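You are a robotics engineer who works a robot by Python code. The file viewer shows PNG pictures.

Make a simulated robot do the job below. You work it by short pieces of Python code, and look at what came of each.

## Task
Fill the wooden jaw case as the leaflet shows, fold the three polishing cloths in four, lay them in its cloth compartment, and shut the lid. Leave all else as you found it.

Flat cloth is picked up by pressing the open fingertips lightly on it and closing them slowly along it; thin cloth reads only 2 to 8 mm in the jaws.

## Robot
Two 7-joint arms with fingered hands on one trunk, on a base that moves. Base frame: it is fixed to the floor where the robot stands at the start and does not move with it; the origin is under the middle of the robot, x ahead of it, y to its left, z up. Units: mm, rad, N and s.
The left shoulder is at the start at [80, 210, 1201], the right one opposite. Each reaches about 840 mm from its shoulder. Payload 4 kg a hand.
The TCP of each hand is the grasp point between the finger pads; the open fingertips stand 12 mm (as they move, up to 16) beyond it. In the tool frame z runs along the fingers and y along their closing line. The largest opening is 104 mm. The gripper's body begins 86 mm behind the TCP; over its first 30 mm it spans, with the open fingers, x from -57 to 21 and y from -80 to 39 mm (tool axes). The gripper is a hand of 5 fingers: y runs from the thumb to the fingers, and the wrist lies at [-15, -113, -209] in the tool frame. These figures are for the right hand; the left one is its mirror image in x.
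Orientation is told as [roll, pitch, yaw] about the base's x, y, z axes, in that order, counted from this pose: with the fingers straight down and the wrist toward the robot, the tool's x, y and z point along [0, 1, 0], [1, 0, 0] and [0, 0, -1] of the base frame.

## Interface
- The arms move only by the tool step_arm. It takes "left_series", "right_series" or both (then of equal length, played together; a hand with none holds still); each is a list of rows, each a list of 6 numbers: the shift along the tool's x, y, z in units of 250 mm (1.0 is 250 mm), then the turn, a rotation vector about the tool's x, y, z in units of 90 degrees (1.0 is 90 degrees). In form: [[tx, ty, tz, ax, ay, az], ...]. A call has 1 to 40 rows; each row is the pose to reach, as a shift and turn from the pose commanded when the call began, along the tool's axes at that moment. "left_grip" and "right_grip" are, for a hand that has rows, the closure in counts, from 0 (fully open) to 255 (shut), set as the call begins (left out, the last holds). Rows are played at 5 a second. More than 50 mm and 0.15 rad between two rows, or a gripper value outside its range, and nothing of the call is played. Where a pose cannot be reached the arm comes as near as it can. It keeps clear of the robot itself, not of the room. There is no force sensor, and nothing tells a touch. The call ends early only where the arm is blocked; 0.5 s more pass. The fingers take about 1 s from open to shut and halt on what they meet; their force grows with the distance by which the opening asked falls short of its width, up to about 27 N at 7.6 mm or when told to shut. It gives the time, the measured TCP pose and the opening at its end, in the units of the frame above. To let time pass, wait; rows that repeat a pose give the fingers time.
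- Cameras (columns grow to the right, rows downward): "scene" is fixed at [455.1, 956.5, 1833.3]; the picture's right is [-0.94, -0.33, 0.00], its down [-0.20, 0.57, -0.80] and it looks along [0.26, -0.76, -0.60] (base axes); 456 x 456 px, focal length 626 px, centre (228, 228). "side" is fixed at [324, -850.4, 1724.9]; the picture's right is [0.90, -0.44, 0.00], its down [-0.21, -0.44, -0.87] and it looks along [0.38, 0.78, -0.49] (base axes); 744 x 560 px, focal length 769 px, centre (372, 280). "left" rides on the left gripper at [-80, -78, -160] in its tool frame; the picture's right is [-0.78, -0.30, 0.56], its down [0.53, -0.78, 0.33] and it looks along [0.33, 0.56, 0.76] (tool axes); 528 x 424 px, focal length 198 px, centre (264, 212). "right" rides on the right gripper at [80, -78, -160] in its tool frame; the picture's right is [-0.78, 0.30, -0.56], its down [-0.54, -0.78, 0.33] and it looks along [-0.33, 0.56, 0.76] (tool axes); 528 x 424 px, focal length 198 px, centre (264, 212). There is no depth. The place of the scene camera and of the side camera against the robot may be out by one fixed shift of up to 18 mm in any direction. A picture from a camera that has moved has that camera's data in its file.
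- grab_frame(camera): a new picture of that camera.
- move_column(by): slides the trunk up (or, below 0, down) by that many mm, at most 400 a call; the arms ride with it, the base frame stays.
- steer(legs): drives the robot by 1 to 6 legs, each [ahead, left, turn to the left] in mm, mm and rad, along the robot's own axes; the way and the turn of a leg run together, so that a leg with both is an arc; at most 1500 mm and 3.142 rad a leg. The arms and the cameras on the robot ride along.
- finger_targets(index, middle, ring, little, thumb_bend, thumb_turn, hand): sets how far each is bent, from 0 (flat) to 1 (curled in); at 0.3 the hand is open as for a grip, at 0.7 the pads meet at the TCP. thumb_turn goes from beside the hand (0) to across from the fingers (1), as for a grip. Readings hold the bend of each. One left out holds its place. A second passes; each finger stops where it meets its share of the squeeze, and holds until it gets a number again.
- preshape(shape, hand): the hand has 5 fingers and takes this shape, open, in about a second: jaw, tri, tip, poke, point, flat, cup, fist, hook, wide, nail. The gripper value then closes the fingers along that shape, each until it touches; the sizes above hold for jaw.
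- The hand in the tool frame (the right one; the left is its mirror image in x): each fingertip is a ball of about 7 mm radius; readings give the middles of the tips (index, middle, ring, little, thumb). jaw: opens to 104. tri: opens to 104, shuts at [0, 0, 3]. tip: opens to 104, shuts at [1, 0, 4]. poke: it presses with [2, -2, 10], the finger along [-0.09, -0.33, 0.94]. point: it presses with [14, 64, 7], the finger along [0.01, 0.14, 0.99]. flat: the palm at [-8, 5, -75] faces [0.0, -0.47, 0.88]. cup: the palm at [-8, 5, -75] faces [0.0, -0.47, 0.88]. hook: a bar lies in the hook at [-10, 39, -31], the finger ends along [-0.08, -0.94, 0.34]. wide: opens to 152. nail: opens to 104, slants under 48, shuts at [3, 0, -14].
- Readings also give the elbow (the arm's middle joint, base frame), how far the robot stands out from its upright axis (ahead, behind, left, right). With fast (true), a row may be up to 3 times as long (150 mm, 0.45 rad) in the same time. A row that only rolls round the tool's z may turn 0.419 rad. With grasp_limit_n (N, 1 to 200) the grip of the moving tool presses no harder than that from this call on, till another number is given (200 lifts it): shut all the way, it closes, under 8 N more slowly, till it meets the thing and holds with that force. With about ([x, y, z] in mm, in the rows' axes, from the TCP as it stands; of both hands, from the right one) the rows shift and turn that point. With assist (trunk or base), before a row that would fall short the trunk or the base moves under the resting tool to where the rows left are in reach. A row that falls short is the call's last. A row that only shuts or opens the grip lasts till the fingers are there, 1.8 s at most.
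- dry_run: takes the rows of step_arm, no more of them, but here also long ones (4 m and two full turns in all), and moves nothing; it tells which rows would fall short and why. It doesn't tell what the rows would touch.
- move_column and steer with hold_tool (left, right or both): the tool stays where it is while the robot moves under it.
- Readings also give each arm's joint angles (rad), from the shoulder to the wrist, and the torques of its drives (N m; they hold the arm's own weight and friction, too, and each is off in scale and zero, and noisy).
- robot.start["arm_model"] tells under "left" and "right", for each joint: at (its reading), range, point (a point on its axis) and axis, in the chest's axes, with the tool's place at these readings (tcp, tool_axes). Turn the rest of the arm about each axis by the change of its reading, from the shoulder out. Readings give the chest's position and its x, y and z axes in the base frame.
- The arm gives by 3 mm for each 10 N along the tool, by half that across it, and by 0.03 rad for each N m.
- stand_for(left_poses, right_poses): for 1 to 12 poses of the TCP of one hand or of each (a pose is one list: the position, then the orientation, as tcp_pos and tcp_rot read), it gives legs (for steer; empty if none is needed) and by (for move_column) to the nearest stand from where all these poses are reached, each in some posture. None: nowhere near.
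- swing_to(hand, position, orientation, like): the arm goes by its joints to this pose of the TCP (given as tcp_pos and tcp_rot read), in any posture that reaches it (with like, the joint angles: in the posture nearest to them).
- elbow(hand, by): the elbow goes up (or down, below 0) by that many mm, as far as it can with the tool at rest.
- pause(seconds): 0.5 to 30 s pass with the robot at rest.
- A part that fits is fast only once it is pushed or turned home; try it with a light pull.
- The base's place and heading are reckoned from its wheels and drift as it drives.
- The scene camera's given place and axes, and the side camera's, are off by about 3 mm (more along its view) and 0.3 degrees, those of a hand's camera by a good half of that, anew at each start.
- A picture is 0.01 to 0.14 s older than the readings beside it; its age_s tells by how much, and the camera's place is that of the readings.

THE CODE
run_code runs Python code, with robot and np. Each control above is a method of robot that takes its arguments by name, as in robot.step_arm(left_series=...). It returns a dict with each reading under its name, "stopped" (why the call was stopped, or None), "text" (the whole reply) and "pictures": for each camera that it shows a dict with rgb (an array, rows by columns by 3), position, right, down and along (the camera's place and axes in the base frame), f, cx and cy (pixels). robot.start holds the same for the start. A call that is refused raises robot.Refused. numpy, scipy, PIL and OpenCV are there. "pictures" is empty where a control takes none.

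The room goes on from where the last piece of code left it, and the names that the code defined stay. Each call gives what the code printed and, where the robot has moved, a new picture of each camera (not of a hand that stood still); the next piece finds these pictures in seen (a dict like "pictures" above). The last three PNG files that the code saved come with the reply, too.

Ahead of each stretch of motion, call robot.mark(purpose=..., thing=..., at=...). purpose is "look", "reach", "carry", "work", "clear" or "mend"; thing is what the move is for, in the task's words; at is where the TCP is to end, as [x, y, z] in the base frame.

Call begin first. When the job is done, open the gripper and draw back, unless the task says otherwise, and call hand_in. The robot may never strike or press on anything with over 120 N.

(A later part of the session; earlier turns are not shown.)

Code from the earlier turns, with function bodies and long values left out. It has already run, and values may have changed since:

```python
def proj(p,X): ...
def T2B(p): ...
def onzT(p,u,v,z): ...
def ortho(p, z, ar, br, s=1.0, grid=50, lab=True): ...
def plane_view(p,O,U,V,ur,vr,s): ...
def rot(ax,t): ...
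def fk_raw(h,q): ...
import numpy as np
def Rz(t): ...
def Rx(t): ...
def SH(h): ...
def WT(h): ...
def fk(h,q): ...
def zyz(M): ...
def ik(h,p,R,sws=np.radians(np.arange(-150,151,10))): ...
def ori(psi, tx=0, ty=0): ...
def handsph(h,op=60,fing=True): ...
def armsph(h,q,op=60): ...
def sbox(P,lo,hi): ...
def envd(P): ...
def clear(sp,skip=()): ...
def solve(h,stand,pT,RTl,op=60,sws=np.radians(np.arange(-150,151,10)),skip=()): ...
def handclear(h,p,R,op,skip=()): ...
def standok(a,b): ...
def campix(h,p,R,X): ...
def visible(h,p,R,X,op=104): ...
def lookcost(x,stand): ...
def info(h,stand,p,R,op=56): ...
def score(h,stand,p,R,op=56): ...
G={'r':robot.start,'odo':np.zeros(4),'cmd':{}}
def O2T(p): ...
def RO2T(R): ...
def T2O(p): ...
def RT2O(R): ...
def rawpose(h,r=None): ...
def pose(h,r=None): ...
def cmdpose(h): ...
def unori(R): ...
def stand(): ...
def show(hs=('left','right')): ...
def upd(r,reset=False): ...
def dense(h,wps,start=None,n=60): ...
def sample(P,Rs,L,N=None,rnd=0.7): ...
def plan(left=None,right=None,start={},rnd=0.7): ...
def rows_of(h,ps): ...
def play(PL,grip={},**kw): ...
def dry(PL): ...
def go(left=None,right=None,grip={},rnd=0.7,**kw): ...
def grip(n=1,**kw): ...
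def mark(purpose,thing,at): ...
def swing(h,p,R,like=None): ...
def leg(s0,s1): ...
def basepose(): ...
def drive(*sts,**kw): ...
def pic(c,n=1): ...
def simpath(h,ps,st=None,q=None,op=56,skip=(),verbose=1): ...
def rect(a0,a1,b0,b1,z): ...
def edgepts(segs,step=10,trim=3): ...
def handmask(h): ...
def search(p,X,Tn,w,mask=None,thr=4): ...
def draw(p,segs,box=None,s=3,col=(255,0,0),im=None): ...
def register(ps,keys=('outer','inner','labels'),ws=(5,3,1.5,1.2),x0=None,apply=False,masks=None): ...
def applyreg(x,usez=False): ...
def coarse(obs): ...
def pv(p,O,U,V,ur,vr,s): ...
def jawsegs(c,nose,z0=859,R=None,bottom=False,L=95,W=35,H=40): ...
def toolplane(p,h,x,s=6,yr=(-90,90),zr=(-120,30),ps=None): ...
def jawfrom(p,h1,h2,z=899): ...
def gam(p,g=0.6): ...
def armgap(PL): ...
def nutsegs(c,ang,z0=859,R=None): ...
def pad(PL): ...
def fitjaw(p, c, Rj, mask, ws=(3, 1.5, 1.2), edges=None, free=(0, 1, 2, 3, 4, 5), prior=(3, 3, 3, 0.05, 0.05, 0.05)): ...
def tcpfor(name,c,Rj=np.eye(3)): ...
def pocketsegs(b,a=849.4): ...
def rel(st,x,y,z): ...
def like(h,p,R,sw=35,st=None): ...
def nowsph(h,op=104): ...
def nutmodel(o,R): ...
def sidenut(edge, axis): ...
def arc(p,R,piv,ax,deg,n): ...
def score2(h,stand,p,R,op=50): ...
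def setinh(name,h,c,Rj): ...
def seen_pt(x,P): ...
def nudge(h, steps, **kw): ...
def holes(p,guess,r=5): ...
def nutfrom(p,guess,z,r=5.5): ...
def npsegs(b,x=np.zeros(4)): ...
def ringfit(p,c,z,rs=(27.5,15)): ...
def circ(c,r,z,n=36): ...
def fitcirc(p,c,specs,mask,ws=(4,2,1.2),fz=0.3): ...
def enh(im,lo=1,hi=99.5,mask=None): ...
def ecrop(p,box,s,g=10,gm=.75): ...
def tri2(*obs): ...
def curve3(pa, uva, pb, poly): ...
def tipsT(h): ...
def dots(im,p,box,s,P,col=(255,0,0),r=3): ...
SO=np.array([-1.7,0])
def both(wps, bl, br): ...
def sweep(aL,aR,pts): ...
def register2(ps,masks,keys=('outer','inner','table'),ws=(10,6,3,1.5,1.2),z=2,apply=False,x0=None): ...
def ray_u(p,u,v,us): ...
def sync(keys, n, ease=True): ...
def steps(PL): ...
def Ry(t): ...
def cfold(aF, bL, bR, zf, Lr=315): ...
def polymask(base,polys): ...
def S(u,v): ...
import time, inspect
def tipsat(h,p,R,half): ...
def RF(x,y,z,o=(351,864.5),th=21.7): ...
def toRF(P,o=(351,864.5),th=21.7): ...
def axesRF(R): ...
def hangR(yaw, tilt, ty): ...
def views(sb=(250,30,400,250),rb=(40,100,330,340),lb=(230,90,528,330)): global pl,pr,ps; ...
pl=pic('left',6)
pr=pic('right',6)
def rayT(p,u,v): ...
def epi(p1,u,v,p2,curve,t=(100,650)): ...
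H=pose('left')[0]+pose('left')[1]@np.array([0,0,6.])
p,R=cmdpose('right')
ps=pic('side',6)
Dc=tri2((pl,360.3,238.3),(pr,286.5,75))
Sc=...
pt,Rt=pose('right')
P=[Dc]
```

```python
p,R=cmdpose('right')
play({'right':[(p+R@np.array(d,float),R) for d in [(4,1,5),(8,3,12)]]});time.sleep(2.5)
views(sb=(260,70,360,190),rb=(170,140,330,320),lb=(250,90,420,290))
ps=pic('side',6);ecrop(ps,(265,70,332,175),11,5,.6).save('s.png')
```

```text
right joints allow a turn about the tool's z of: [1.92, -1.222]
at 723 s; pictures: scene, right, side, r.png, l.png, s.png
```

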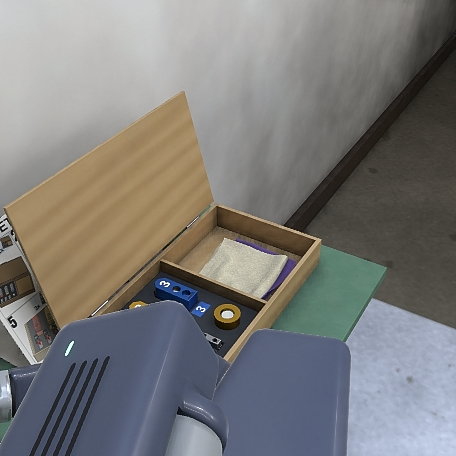

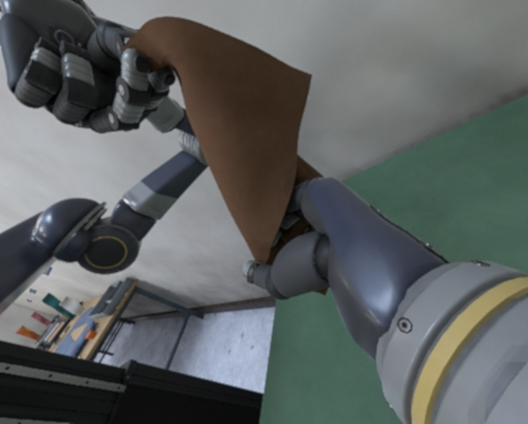

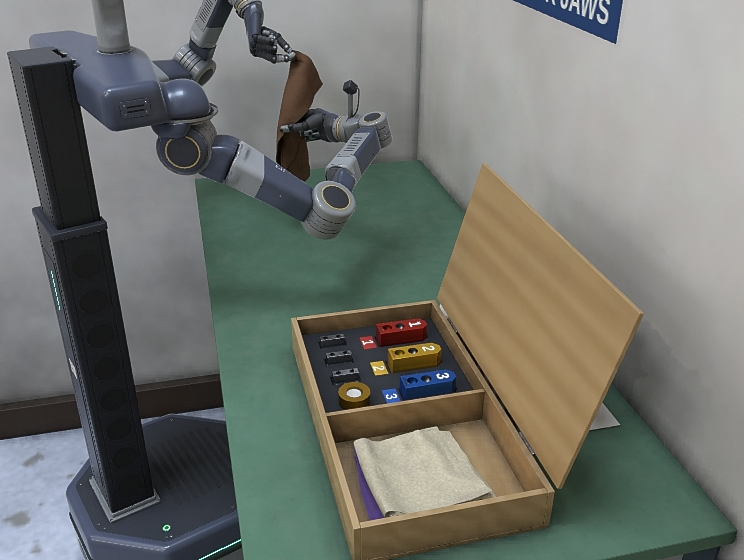

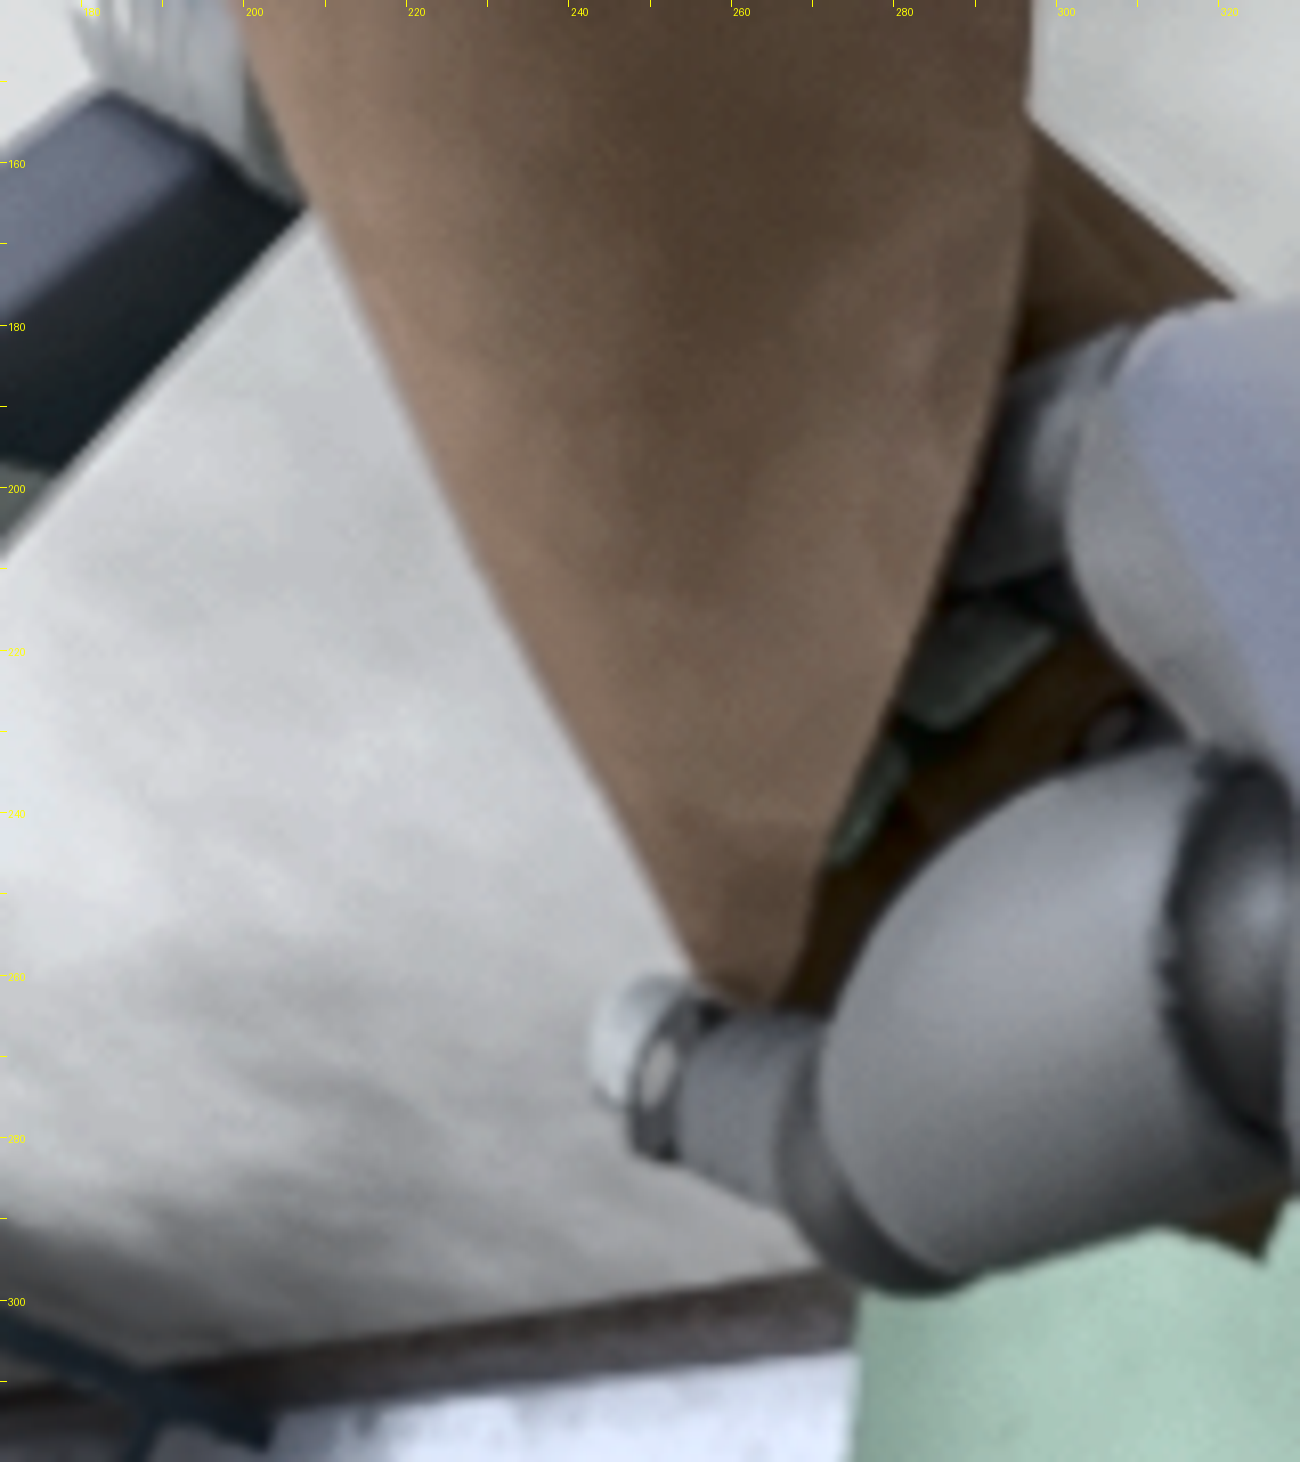

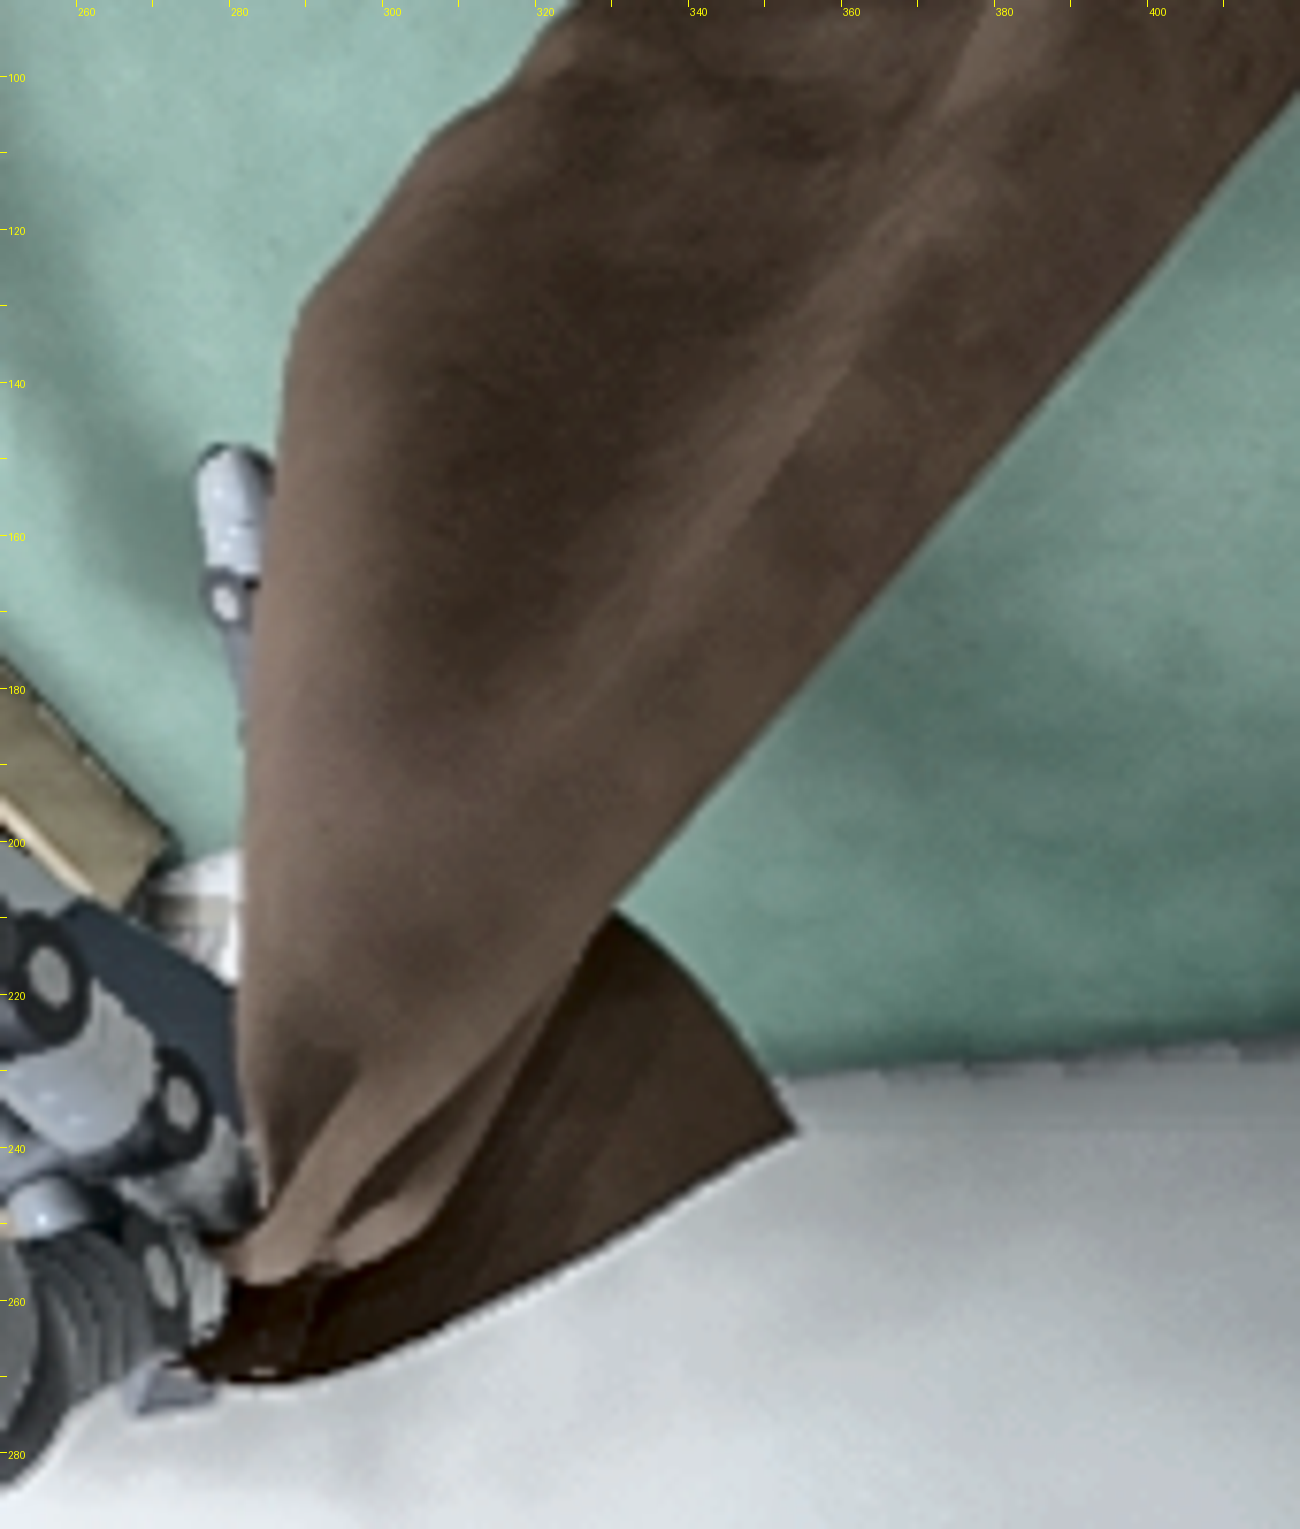

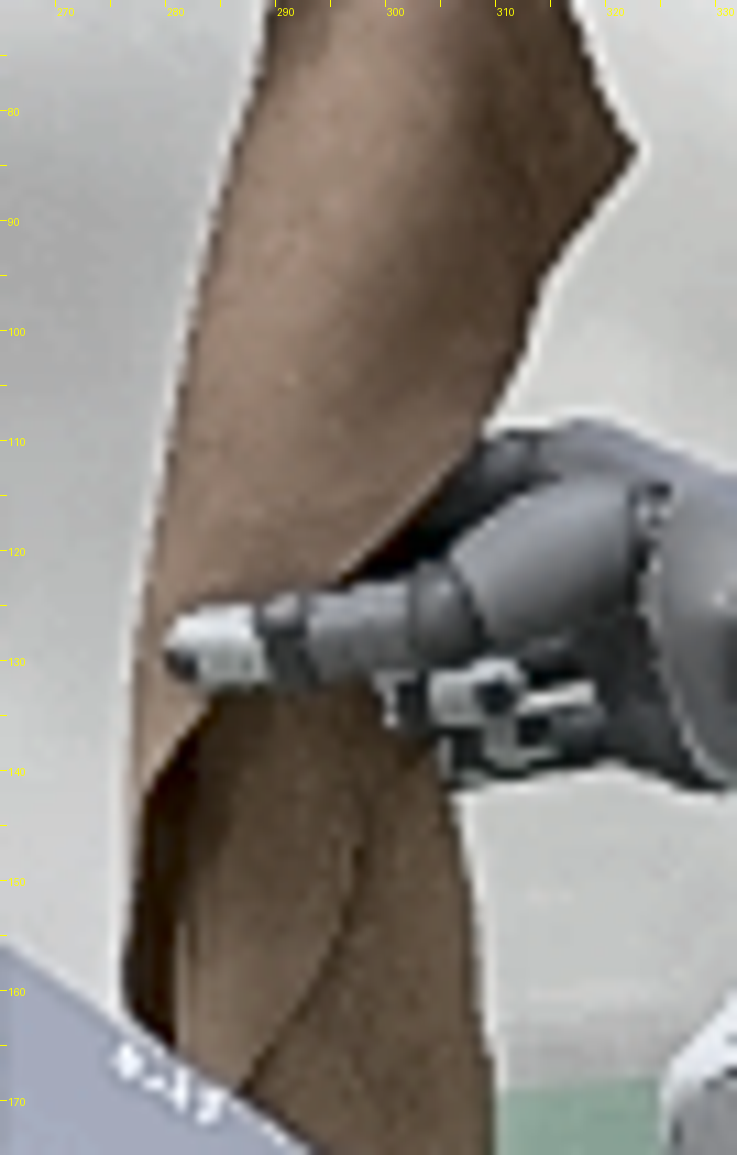

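```python
Dc=tri2((pl,354.5,238),(pr,311,74.5));print(toRF(Dc),proj(ps,T2B(Dc)[None]).round(1))
Sc=np.array([(323,83.5),(314.5,95),(312,102),(308.5,109),(302.5,116),(295.5,123),(284,135),(278.5,142),(276.5,150),(276,158)])+SO
pt,Rt=pose('right')
P=[Dc]
for u,v in [(303,105),(298,130),(296.5,152),(297,165),(294,184),(290,200),(285,214),(279.5,228),(273,241),(269.5,252),(267,262)]:
    X,e,uv=epi(pr,u,v,ps,Sc,(120,420));P.append(X);s=np.linalg.norm(np.diff(np.array(P),axis=0),axis=1).sum()
    print((u,v),toRF(X),'tool',(Rt.T@(X-pt)).round(0),'err',e.round(1),'S',uv.round(0),'L',proj(pl,T2B(X)[None]).round(0),'dist',np.linalg.norm(X-H).round(0),'s',s.round(0))
print('hold in tool',(Rt.T@(H-pt)).round(0),np.linalg.norm(H-pt))
```

```text
[ 831.7 1089.5 1214.4] miss [1.2, 1.2]
[ 530.   31. 1214.] [[323.2  83.8]]
(303, 105) [ 515.   39. 1200.] tool [ 50.  80. -86.] err 0.0 S [317.  90.] L [[351. 219.]] dist 108.0 s 22.0
(298, 130) [ 501.   36. 1189.] tool [ 41.  71. -74.] err 0.0 S [313.  96.] L [[343. 206.]] dist 110.0 s 40.0
(296.5, 152) [ 490.   28. 1179.] tool [ 32.  58. -66.] err 0.1 S [310. 101.] L [[335. 198.]] dist 116.0 s 57.0
(297, 165) [ 483.   27. 1170.] tool [ 24.  54. -59.] err 0.0 S [309. 105.] L [[333. 190.]] dist 123.0 s 68.0
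(294, 184) [ 471.   24. 1159.] tool [ 15.  46. -49.] err 0.1 S [305. 111.] L [[327. 181.]] dist 131.0 s 85.0
(290, 200) [ 458.   25. 1147.] tool [  6.  40. -35.] err 0.0 S [301. 116.] L [[323. 169.]] dist 141.0 s 102.0
(285, 214) [ 445.   26. 1138.] tool [ -2.  35. -21.] err 0.0 S [296. 121.] L [[318. 159.]] dist 151.0 s 119.0
(279.5, 228) [ 431.   24. 1130.] tool [-7. 25. -9.] err 0.1 S [291. 125.] L [[311. 151.]] dist 160.0 s 135.0
(273, 241) [ 419.   16. 1127.] tool [-9. 13. -2.] err 0.1 S [289. 128.] L [[303. 148.]] dist 166.0 s 150.0
(269.5, 252) [ 405.   18. 1117.] tool [-17.   7.  12.] err 0.1 S [284. 133.] L [[299. 138.]] dist 179.0 s 167.0
(267, 262) [ 394.   17. 1108.] tool [-24.   1.  23.] err 0.0 S [280. 138.] L [[295. 131.]] dist 191.0 s 181.0
hold in tool [146.  46. -50.] 161.14219515911162
at 723 s; pictures: none, as the robot has not moved
```

```python
grip(right=255,n=2,grasp_limit_n=200);print(G['r']['right_fingertips'])
pr=pic('right',4);ecrop(pr,(170,140,330,320),6).save('r.png')
def mir(R):
    # mirror a left-hand orientation (T frame, heading 21.7) into the right hand's
    Hh=Rz(np.radians(21.7));Mw=np.diag([1,-1,1.]);Mt=np.diag([-1,1,1.]);return Hh@Mw@Hh.T@R@Mt
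cl=cmdpose('left');cr=cmdpose('right')
RH=mir(hangR(0,30,55));print(axesRF(RH))
P1=sync({'left':[cl,(RF(443,45,1268),hangR(-58,32,52)),(RF(440,50,1245),hangR(-48,22,45))],
         'right':[cr,(RF(500,-32,1163),ori(68+21.7,5,40)),(RF(552,-60,1235),ori(75+21.7,12,0))]},14)
steps(P1);print(armgap(P1));print([int(np.linalg.norm(a[0]-b[0])) for a,b in zip(P1['left'],P1['right'])])
q={h:simpath(h,P1[h],op=3) for h in P1}
P2=sync({'left':[P1['left'][-1],(RF(470,110,1200),ori(-85+21.7,0,12)),(RF(530,110,1160),ori(-45+21.7,0,-30)),(RF(565,55,1135),ori(-5+21.7,0,-68))],
         'right':[P1['right'][-1],(RF(560,-130,1265),RH)]},22)
print(armgap(P2))
for h in P2: simpath(h,P2[h],q=q[h],op=40 if h=='left' else 3)
```

```text
right joints allow a turn about the tool's z of: [1.92, -1.222]
t 724.3 stopped None stand [ 351.7  863.    21.7 1221.1]
right [ 728.5 1022.5 1135.5] [81.9 -0.3 79.7] open 0.0 tri q [0.555, 1.122, -1.166, 1.286, 2.402, -1.428, 0.133] elb [ 760.  632. 1085.]
[[10.3, 5.6, 4.6], [-8.6, 4.7, 4.5], [-24.7, -6.4, -54.1], [-36.1, -8.4, -61.7], [0.3, -5.9, 5.3]]
[[-0.57, -0.41, -0.71], [0.0, 0.87, -0.5], [0.82, -0.29, -0.5]]
left max mm 4.2 max rad 0.055
right max mm 17.4 max rad 0.13
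[99, 97, 95, 96, 97, 100, 102, 102, 100, 99, 99, 101, 104, 107]
[158, 153, 149, 145, 143, 142, 142, 142, 142, 143, 146, 149, 153, 157]
left rows 14 clear (54.3, 'wall2', 35, 0) margin (0.24, 6, 7) end sw 48 [ 0.5   1.55 -0.65  1.68  1.79 -1.77 -1.53]
right rows 14 clear (161.1, 'case', 35, 0) margin (0.18, 2, 13) end sw 87 [ 0.28  1.98 -1.32  0.82  1.99 -1.67 -0.6 ]
[111, 111, 107, 100, 94, 92, 92, 97, 101, 106, 112, 120, 126, 135, 143, 151, 155, 156, 157, 158, 159, 160]
left rows 22 clear (43.9, 'wall2', 35, 9) margin (0.24, 6, 0) end sw 36 [ 0.7   0.91 -0.84  1.58  1.44 -1.04  0.75]
right rows 22 clear (231.1, 'lid', 35, 21) margin (0.17, 2, 9) end sw 87 [ 0.73  1.93 -1.09  1.61  1.53 -1.34 -1.11]
at 726 s; pictures: scene, right, side, r.png
```

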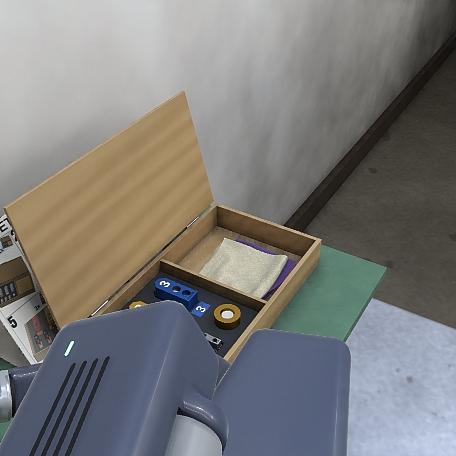

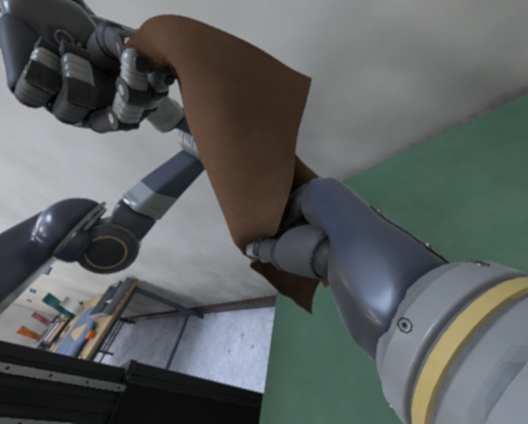

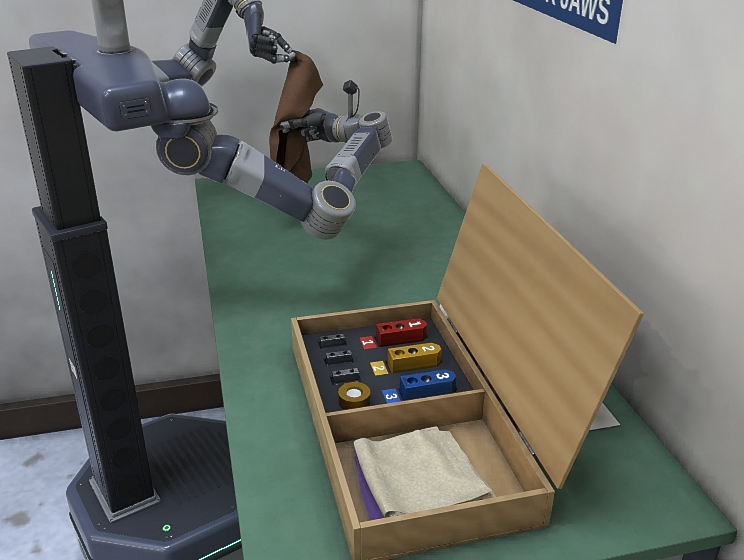

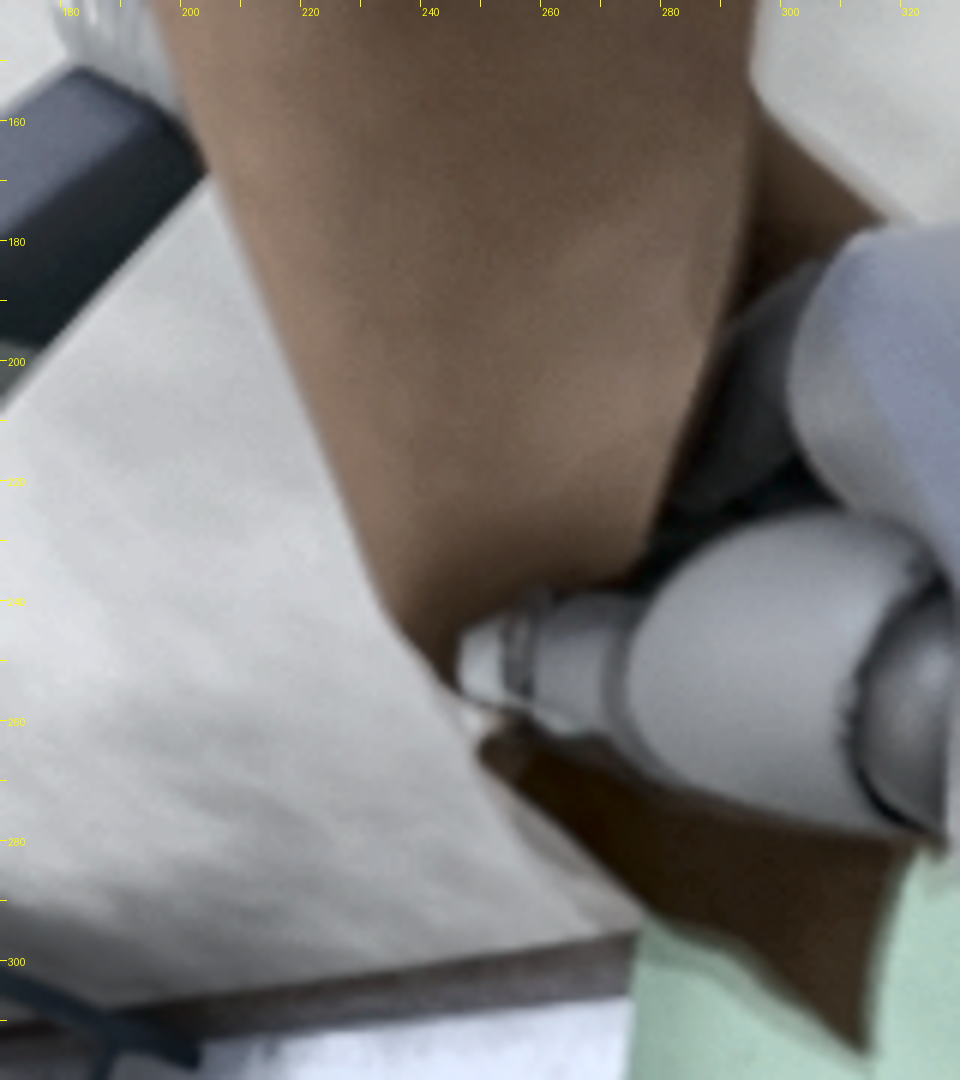

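```python
P1=sync({'left':[cl,(RF(443,45,1268),hangR(-58,32,52)),(RF(440,50,1245),hangR(-48,22,45))],
         'right':[cr,(RF(498,-30,1163),ori(68+21.7,5,40)),(RF(545,-54,1232),ori(75+21.7,10,0))]},14)
mark('mend','brown polishing cloth, hand it over to hang from the middle of its long hem',tuple(RF(560,-130,1265)))
play(P1);show();time.sleep(2)
views(sb=(230,10,400,230),rb=(60,100,380,424),lb=(200,0,528,300))
```

```text
left joints allow a turn about the tool's z of: [1.047, -2.793] | right joints allow a turn about the tool's z of: [0.175, -0.524]
t 730.3 stopped None stand [ 351.9  863.3   21.7 1221. ]
left [ 740.2 1072.7 1244.1] [-136.8   29.8   41.1] open 0.1 tri q [0.56, 1.599, -0.721, 1.689, 1.854, -1.686, -1.539] elb [ 512. 1337. 1216.]
right [ 878.8 1014.8 1232.6] [96.8 10.  -0.1] open 0.0 tri q [0.298, 1.922, -1.203, 0.892, 1.904, -1.672, -0.559] elb [ 783.  704. 1316.]
at 732 s; pictures: scene, right, left, side, s.png, r.png, l.png
```

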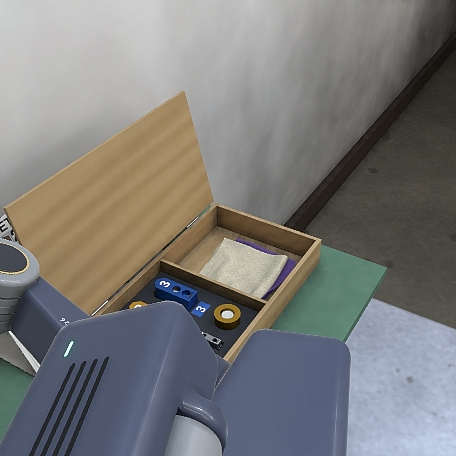

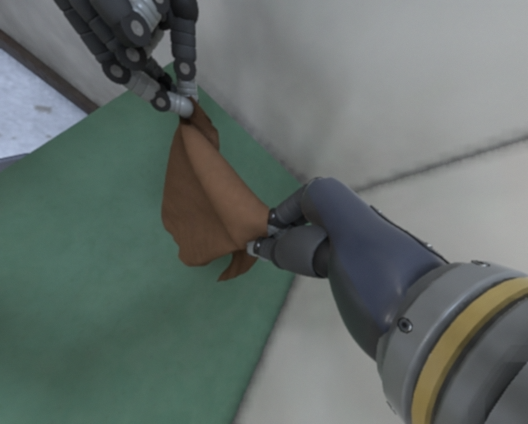

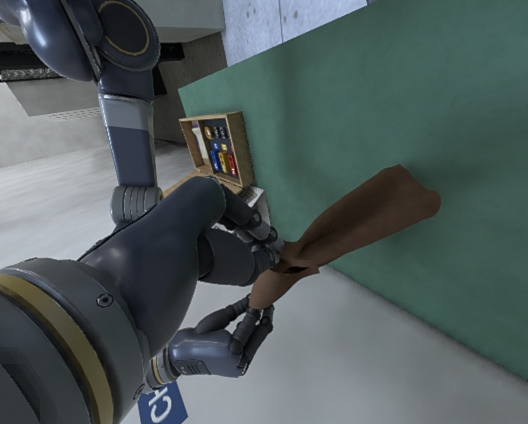

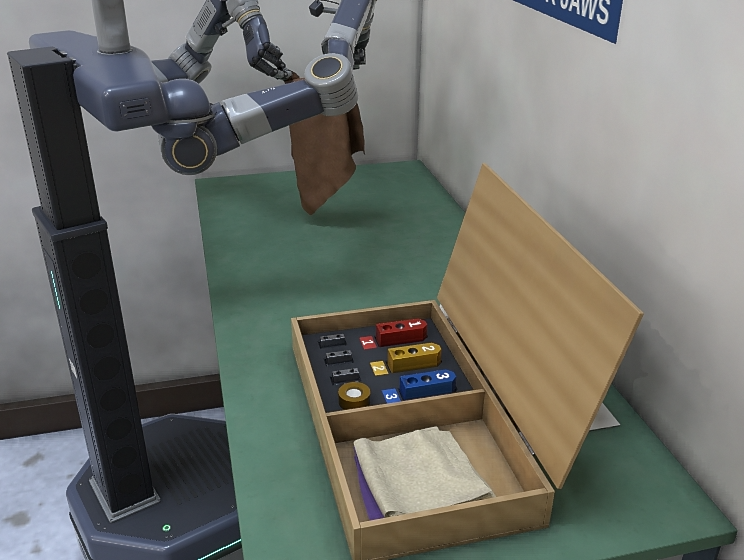

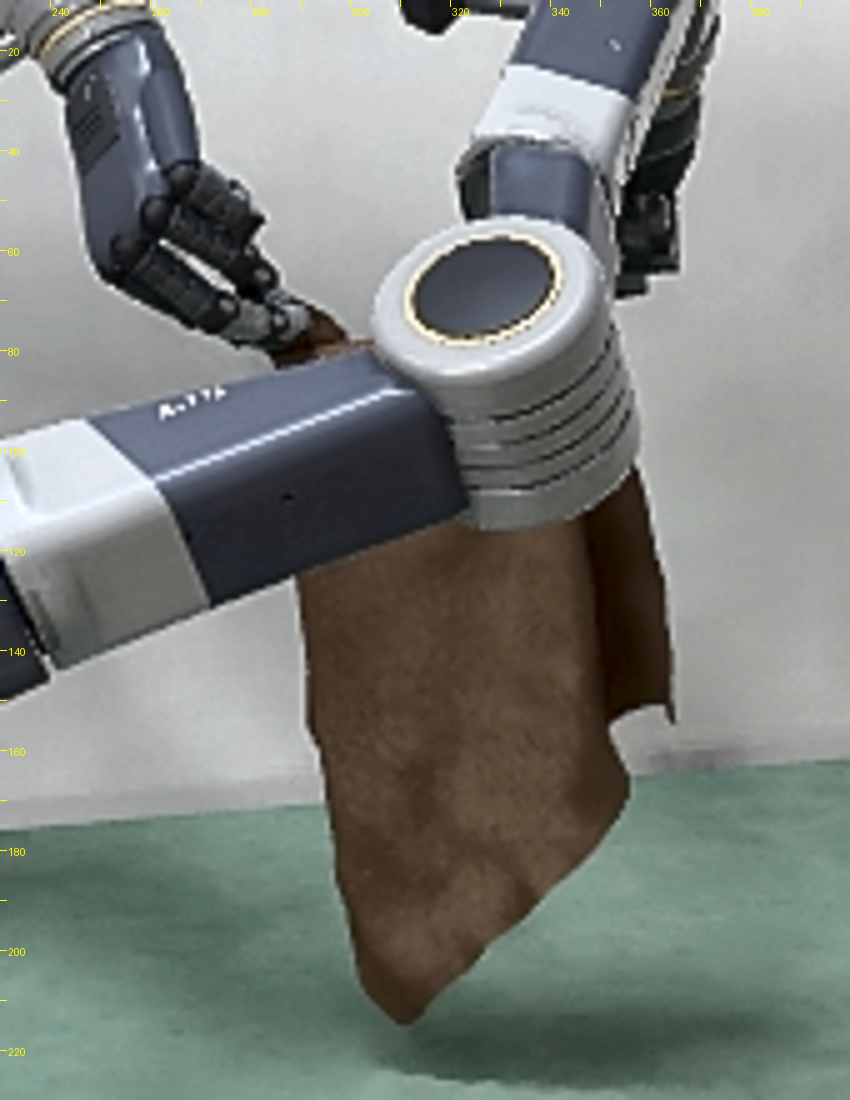

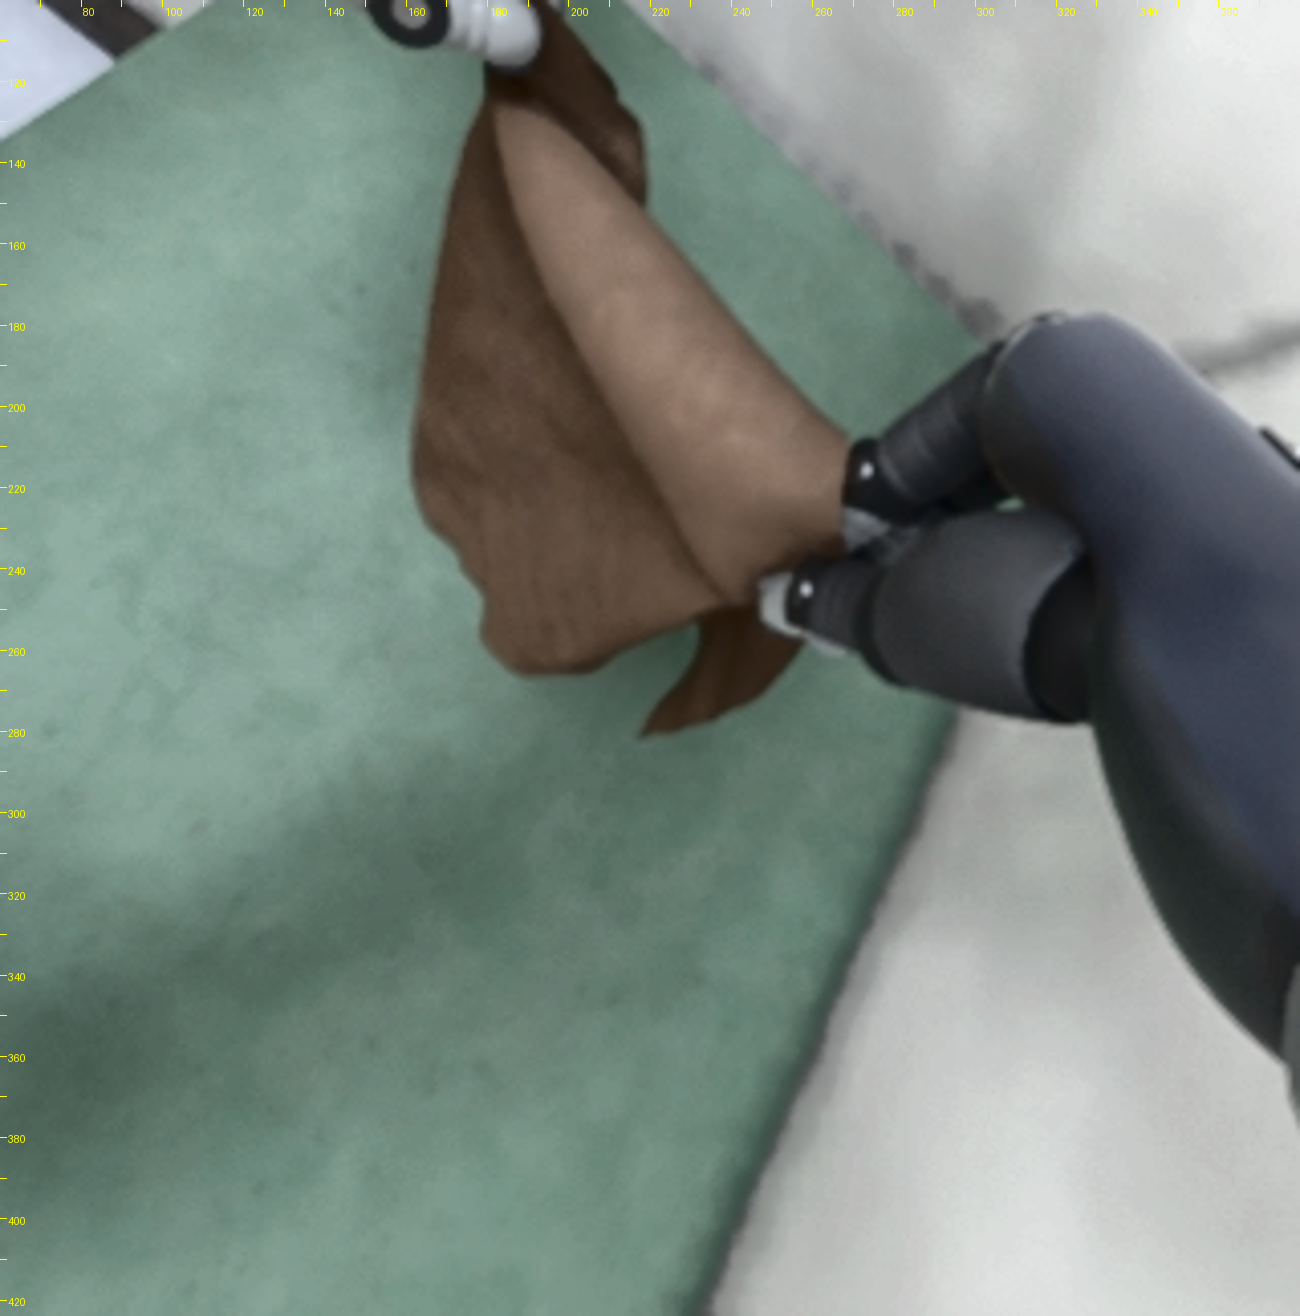

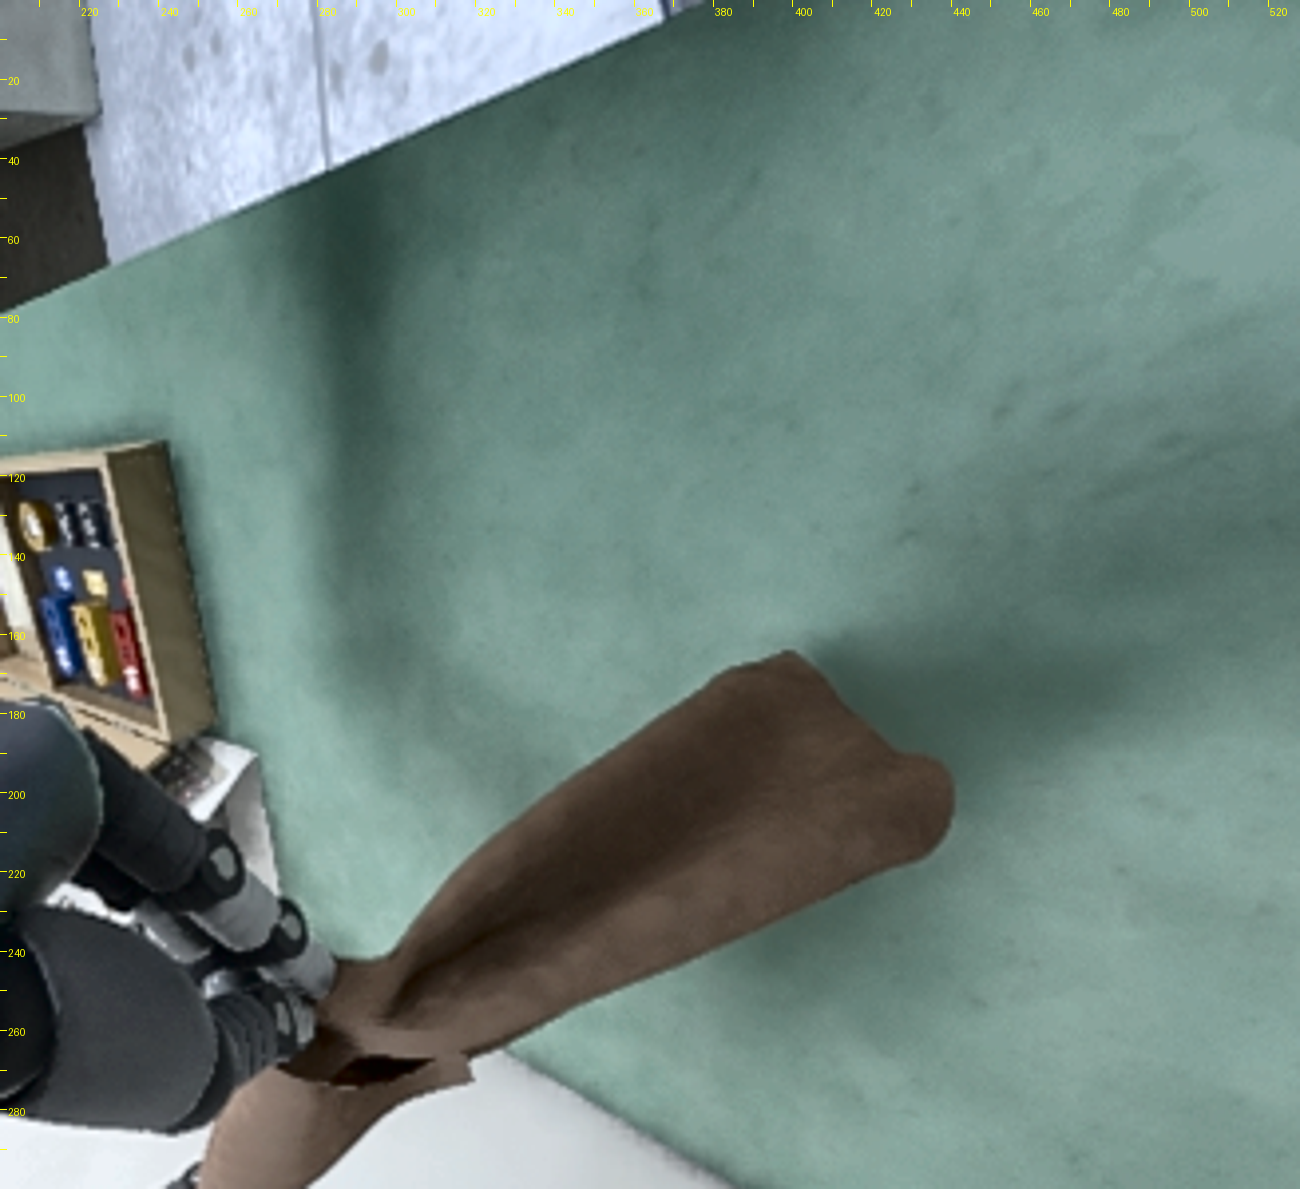

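```python
grip(left=150,n=1)
cl=cmdpose('left');cr=cmdpose('right')
P2=sync({'left':[cl,(RF(455,105,1215),ori(-88+21.7,0,12)),(RF(520,105,1165),ori(-47+21.7,0,-30)),(RF(565,45,1140),ori(-5+21.7,0,-68))],
         'right':[cr,(RF(560,-130,1265),RH)]},26)
steps(P2);print(min(armgap(P2)))
for h in P2: simpath(h,P2[h],op=60 if h=='left' else 3)
mark('reach','both corners of the hem of the brown polishing cloth',tuple(RF(560,-75,1125)))
play(P2,{'left':100});show();time.sleep(3.5)
views(sb=(270,10,440,230),rb=(60,100,380,424),lb=(200,60,528,380))
```

```text
left joints allow a turn about the tool's z of: [1.047, -2.793]
t 733.4 stopped None stand [ 351.8  863.2   21.7 1221. ]
left [ 739.6 1073.1 1244.8] [-136.7   29.8   41.1] open 42.4 tri q [0.56, 1.6, -0.721, 1.688, 1.854, -1.686, -1.541] elb [ 512. 1337. 1216.]
left max mm 12.9 max rad 0.158
right max mm 4.0 max rad 0.054
88
left rows 26 clear (34.3, 'wall2', 35, 11) margin (0.29, 6, 8) end sw 48 [ 0.78  1.04 -1.04  1.59  1.55 -0.89  0.8 ]
right rows 26 clear (218.4, 'lid', 35, 25) margin (0.23, 2, 11) end sw 81 [ 0.69  1.87 -1.03  1.61  1.46 -1.42 -1.12]
Traceback (most recent call last):
  File "code305", line 8, in <module>
    play(P2,{'left':100});show();time.sleep(3.5)
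    ~~~~^^^^^^^^^^^^^^^^^
Refused: row 8 steps farther than a row can; nothing moved
at 734 s; pictures: scene, left, side
```

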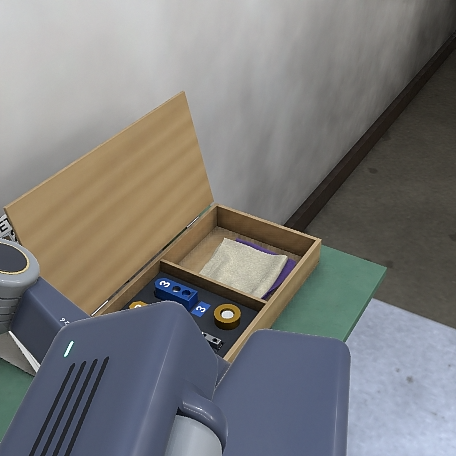

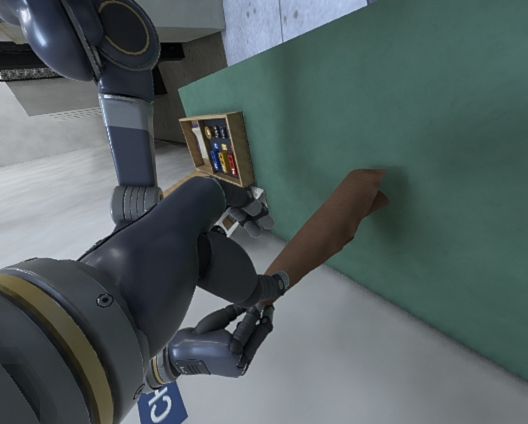

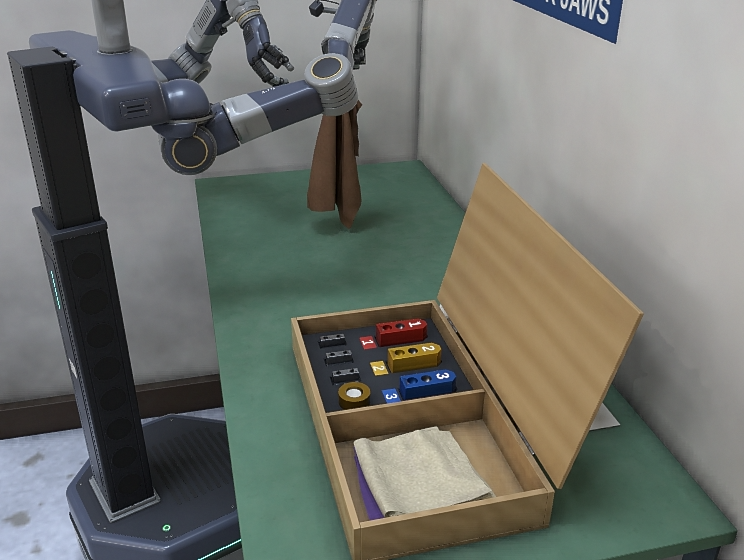

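```python
P2=sync({'left':[cl,(RF(455,80,1215),ori(-88+21.7,0,12)),(RF(520,65,1165),ori(-47+21.7,0,-30)),(RF(565,25,1140),ori(-5+21.7,0,-68))],
         'right':[cr,(RF(560,-150,1265),RH)]},29)
steps(P2);print(min(armgap(P2)))
for h in P2: simpath(h,P2[h],op=60 if h=='left' else 3)
play(P2,{'left':100});show();time.sleep(3.5)
views(sb=(270,10,440,230),rb=(60,100,380,424),lb=(200,60,528,380))
```

```text
left max mm 11.8 max rad 0.142
right max mm 4.4 max rad 0.049
74
left rows 29 clear (46.1, 'wall2', 35, 6) margin (0.3, 6, 9) end sw 51 [ 0.75  1.07 -1.09  1.6   1.53 -0.83  0.86]
right rows 29 clear (219.2, 'lid', 35, 28) margin (0.23, 2, 12) end sw 81 [ 0.75  1.87 -1.03  1.62  1.5  -1.4  -1.16]
left joints allow a turn about the tool's z of: [2.094, -2.269] | right joints allow a turn about the tool's z of: [5.236, 0.0]
left joints allow a turn about the tool's z of: [2.094, -2.269] | right joints allow a turn about the tool's z of: [5.236, 0.0]
t 745.1 stopped None stand [ 351.6  862.8   21.7 1221.4]
left [ 866.4 1095.6 1140.6] [ 16.8   0.5 -68. ] open 63.3 tri q [0.75, 1.082, -1.096, 1.595, 1.539, -0.819, 0.86] elb [ 436. 1332. 1075.]
right [ 927.9  931.1 1265.1] [147.1  45.  -45.1] open 0.0 tri q [0.703, 1.785, -0.946, 1.618, 1.412, -1.491, -1.178] elb [ 773.  588. 1273.]
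at 748 s; pictures: scene, right, left, side, s.png, r.png, l.png
```

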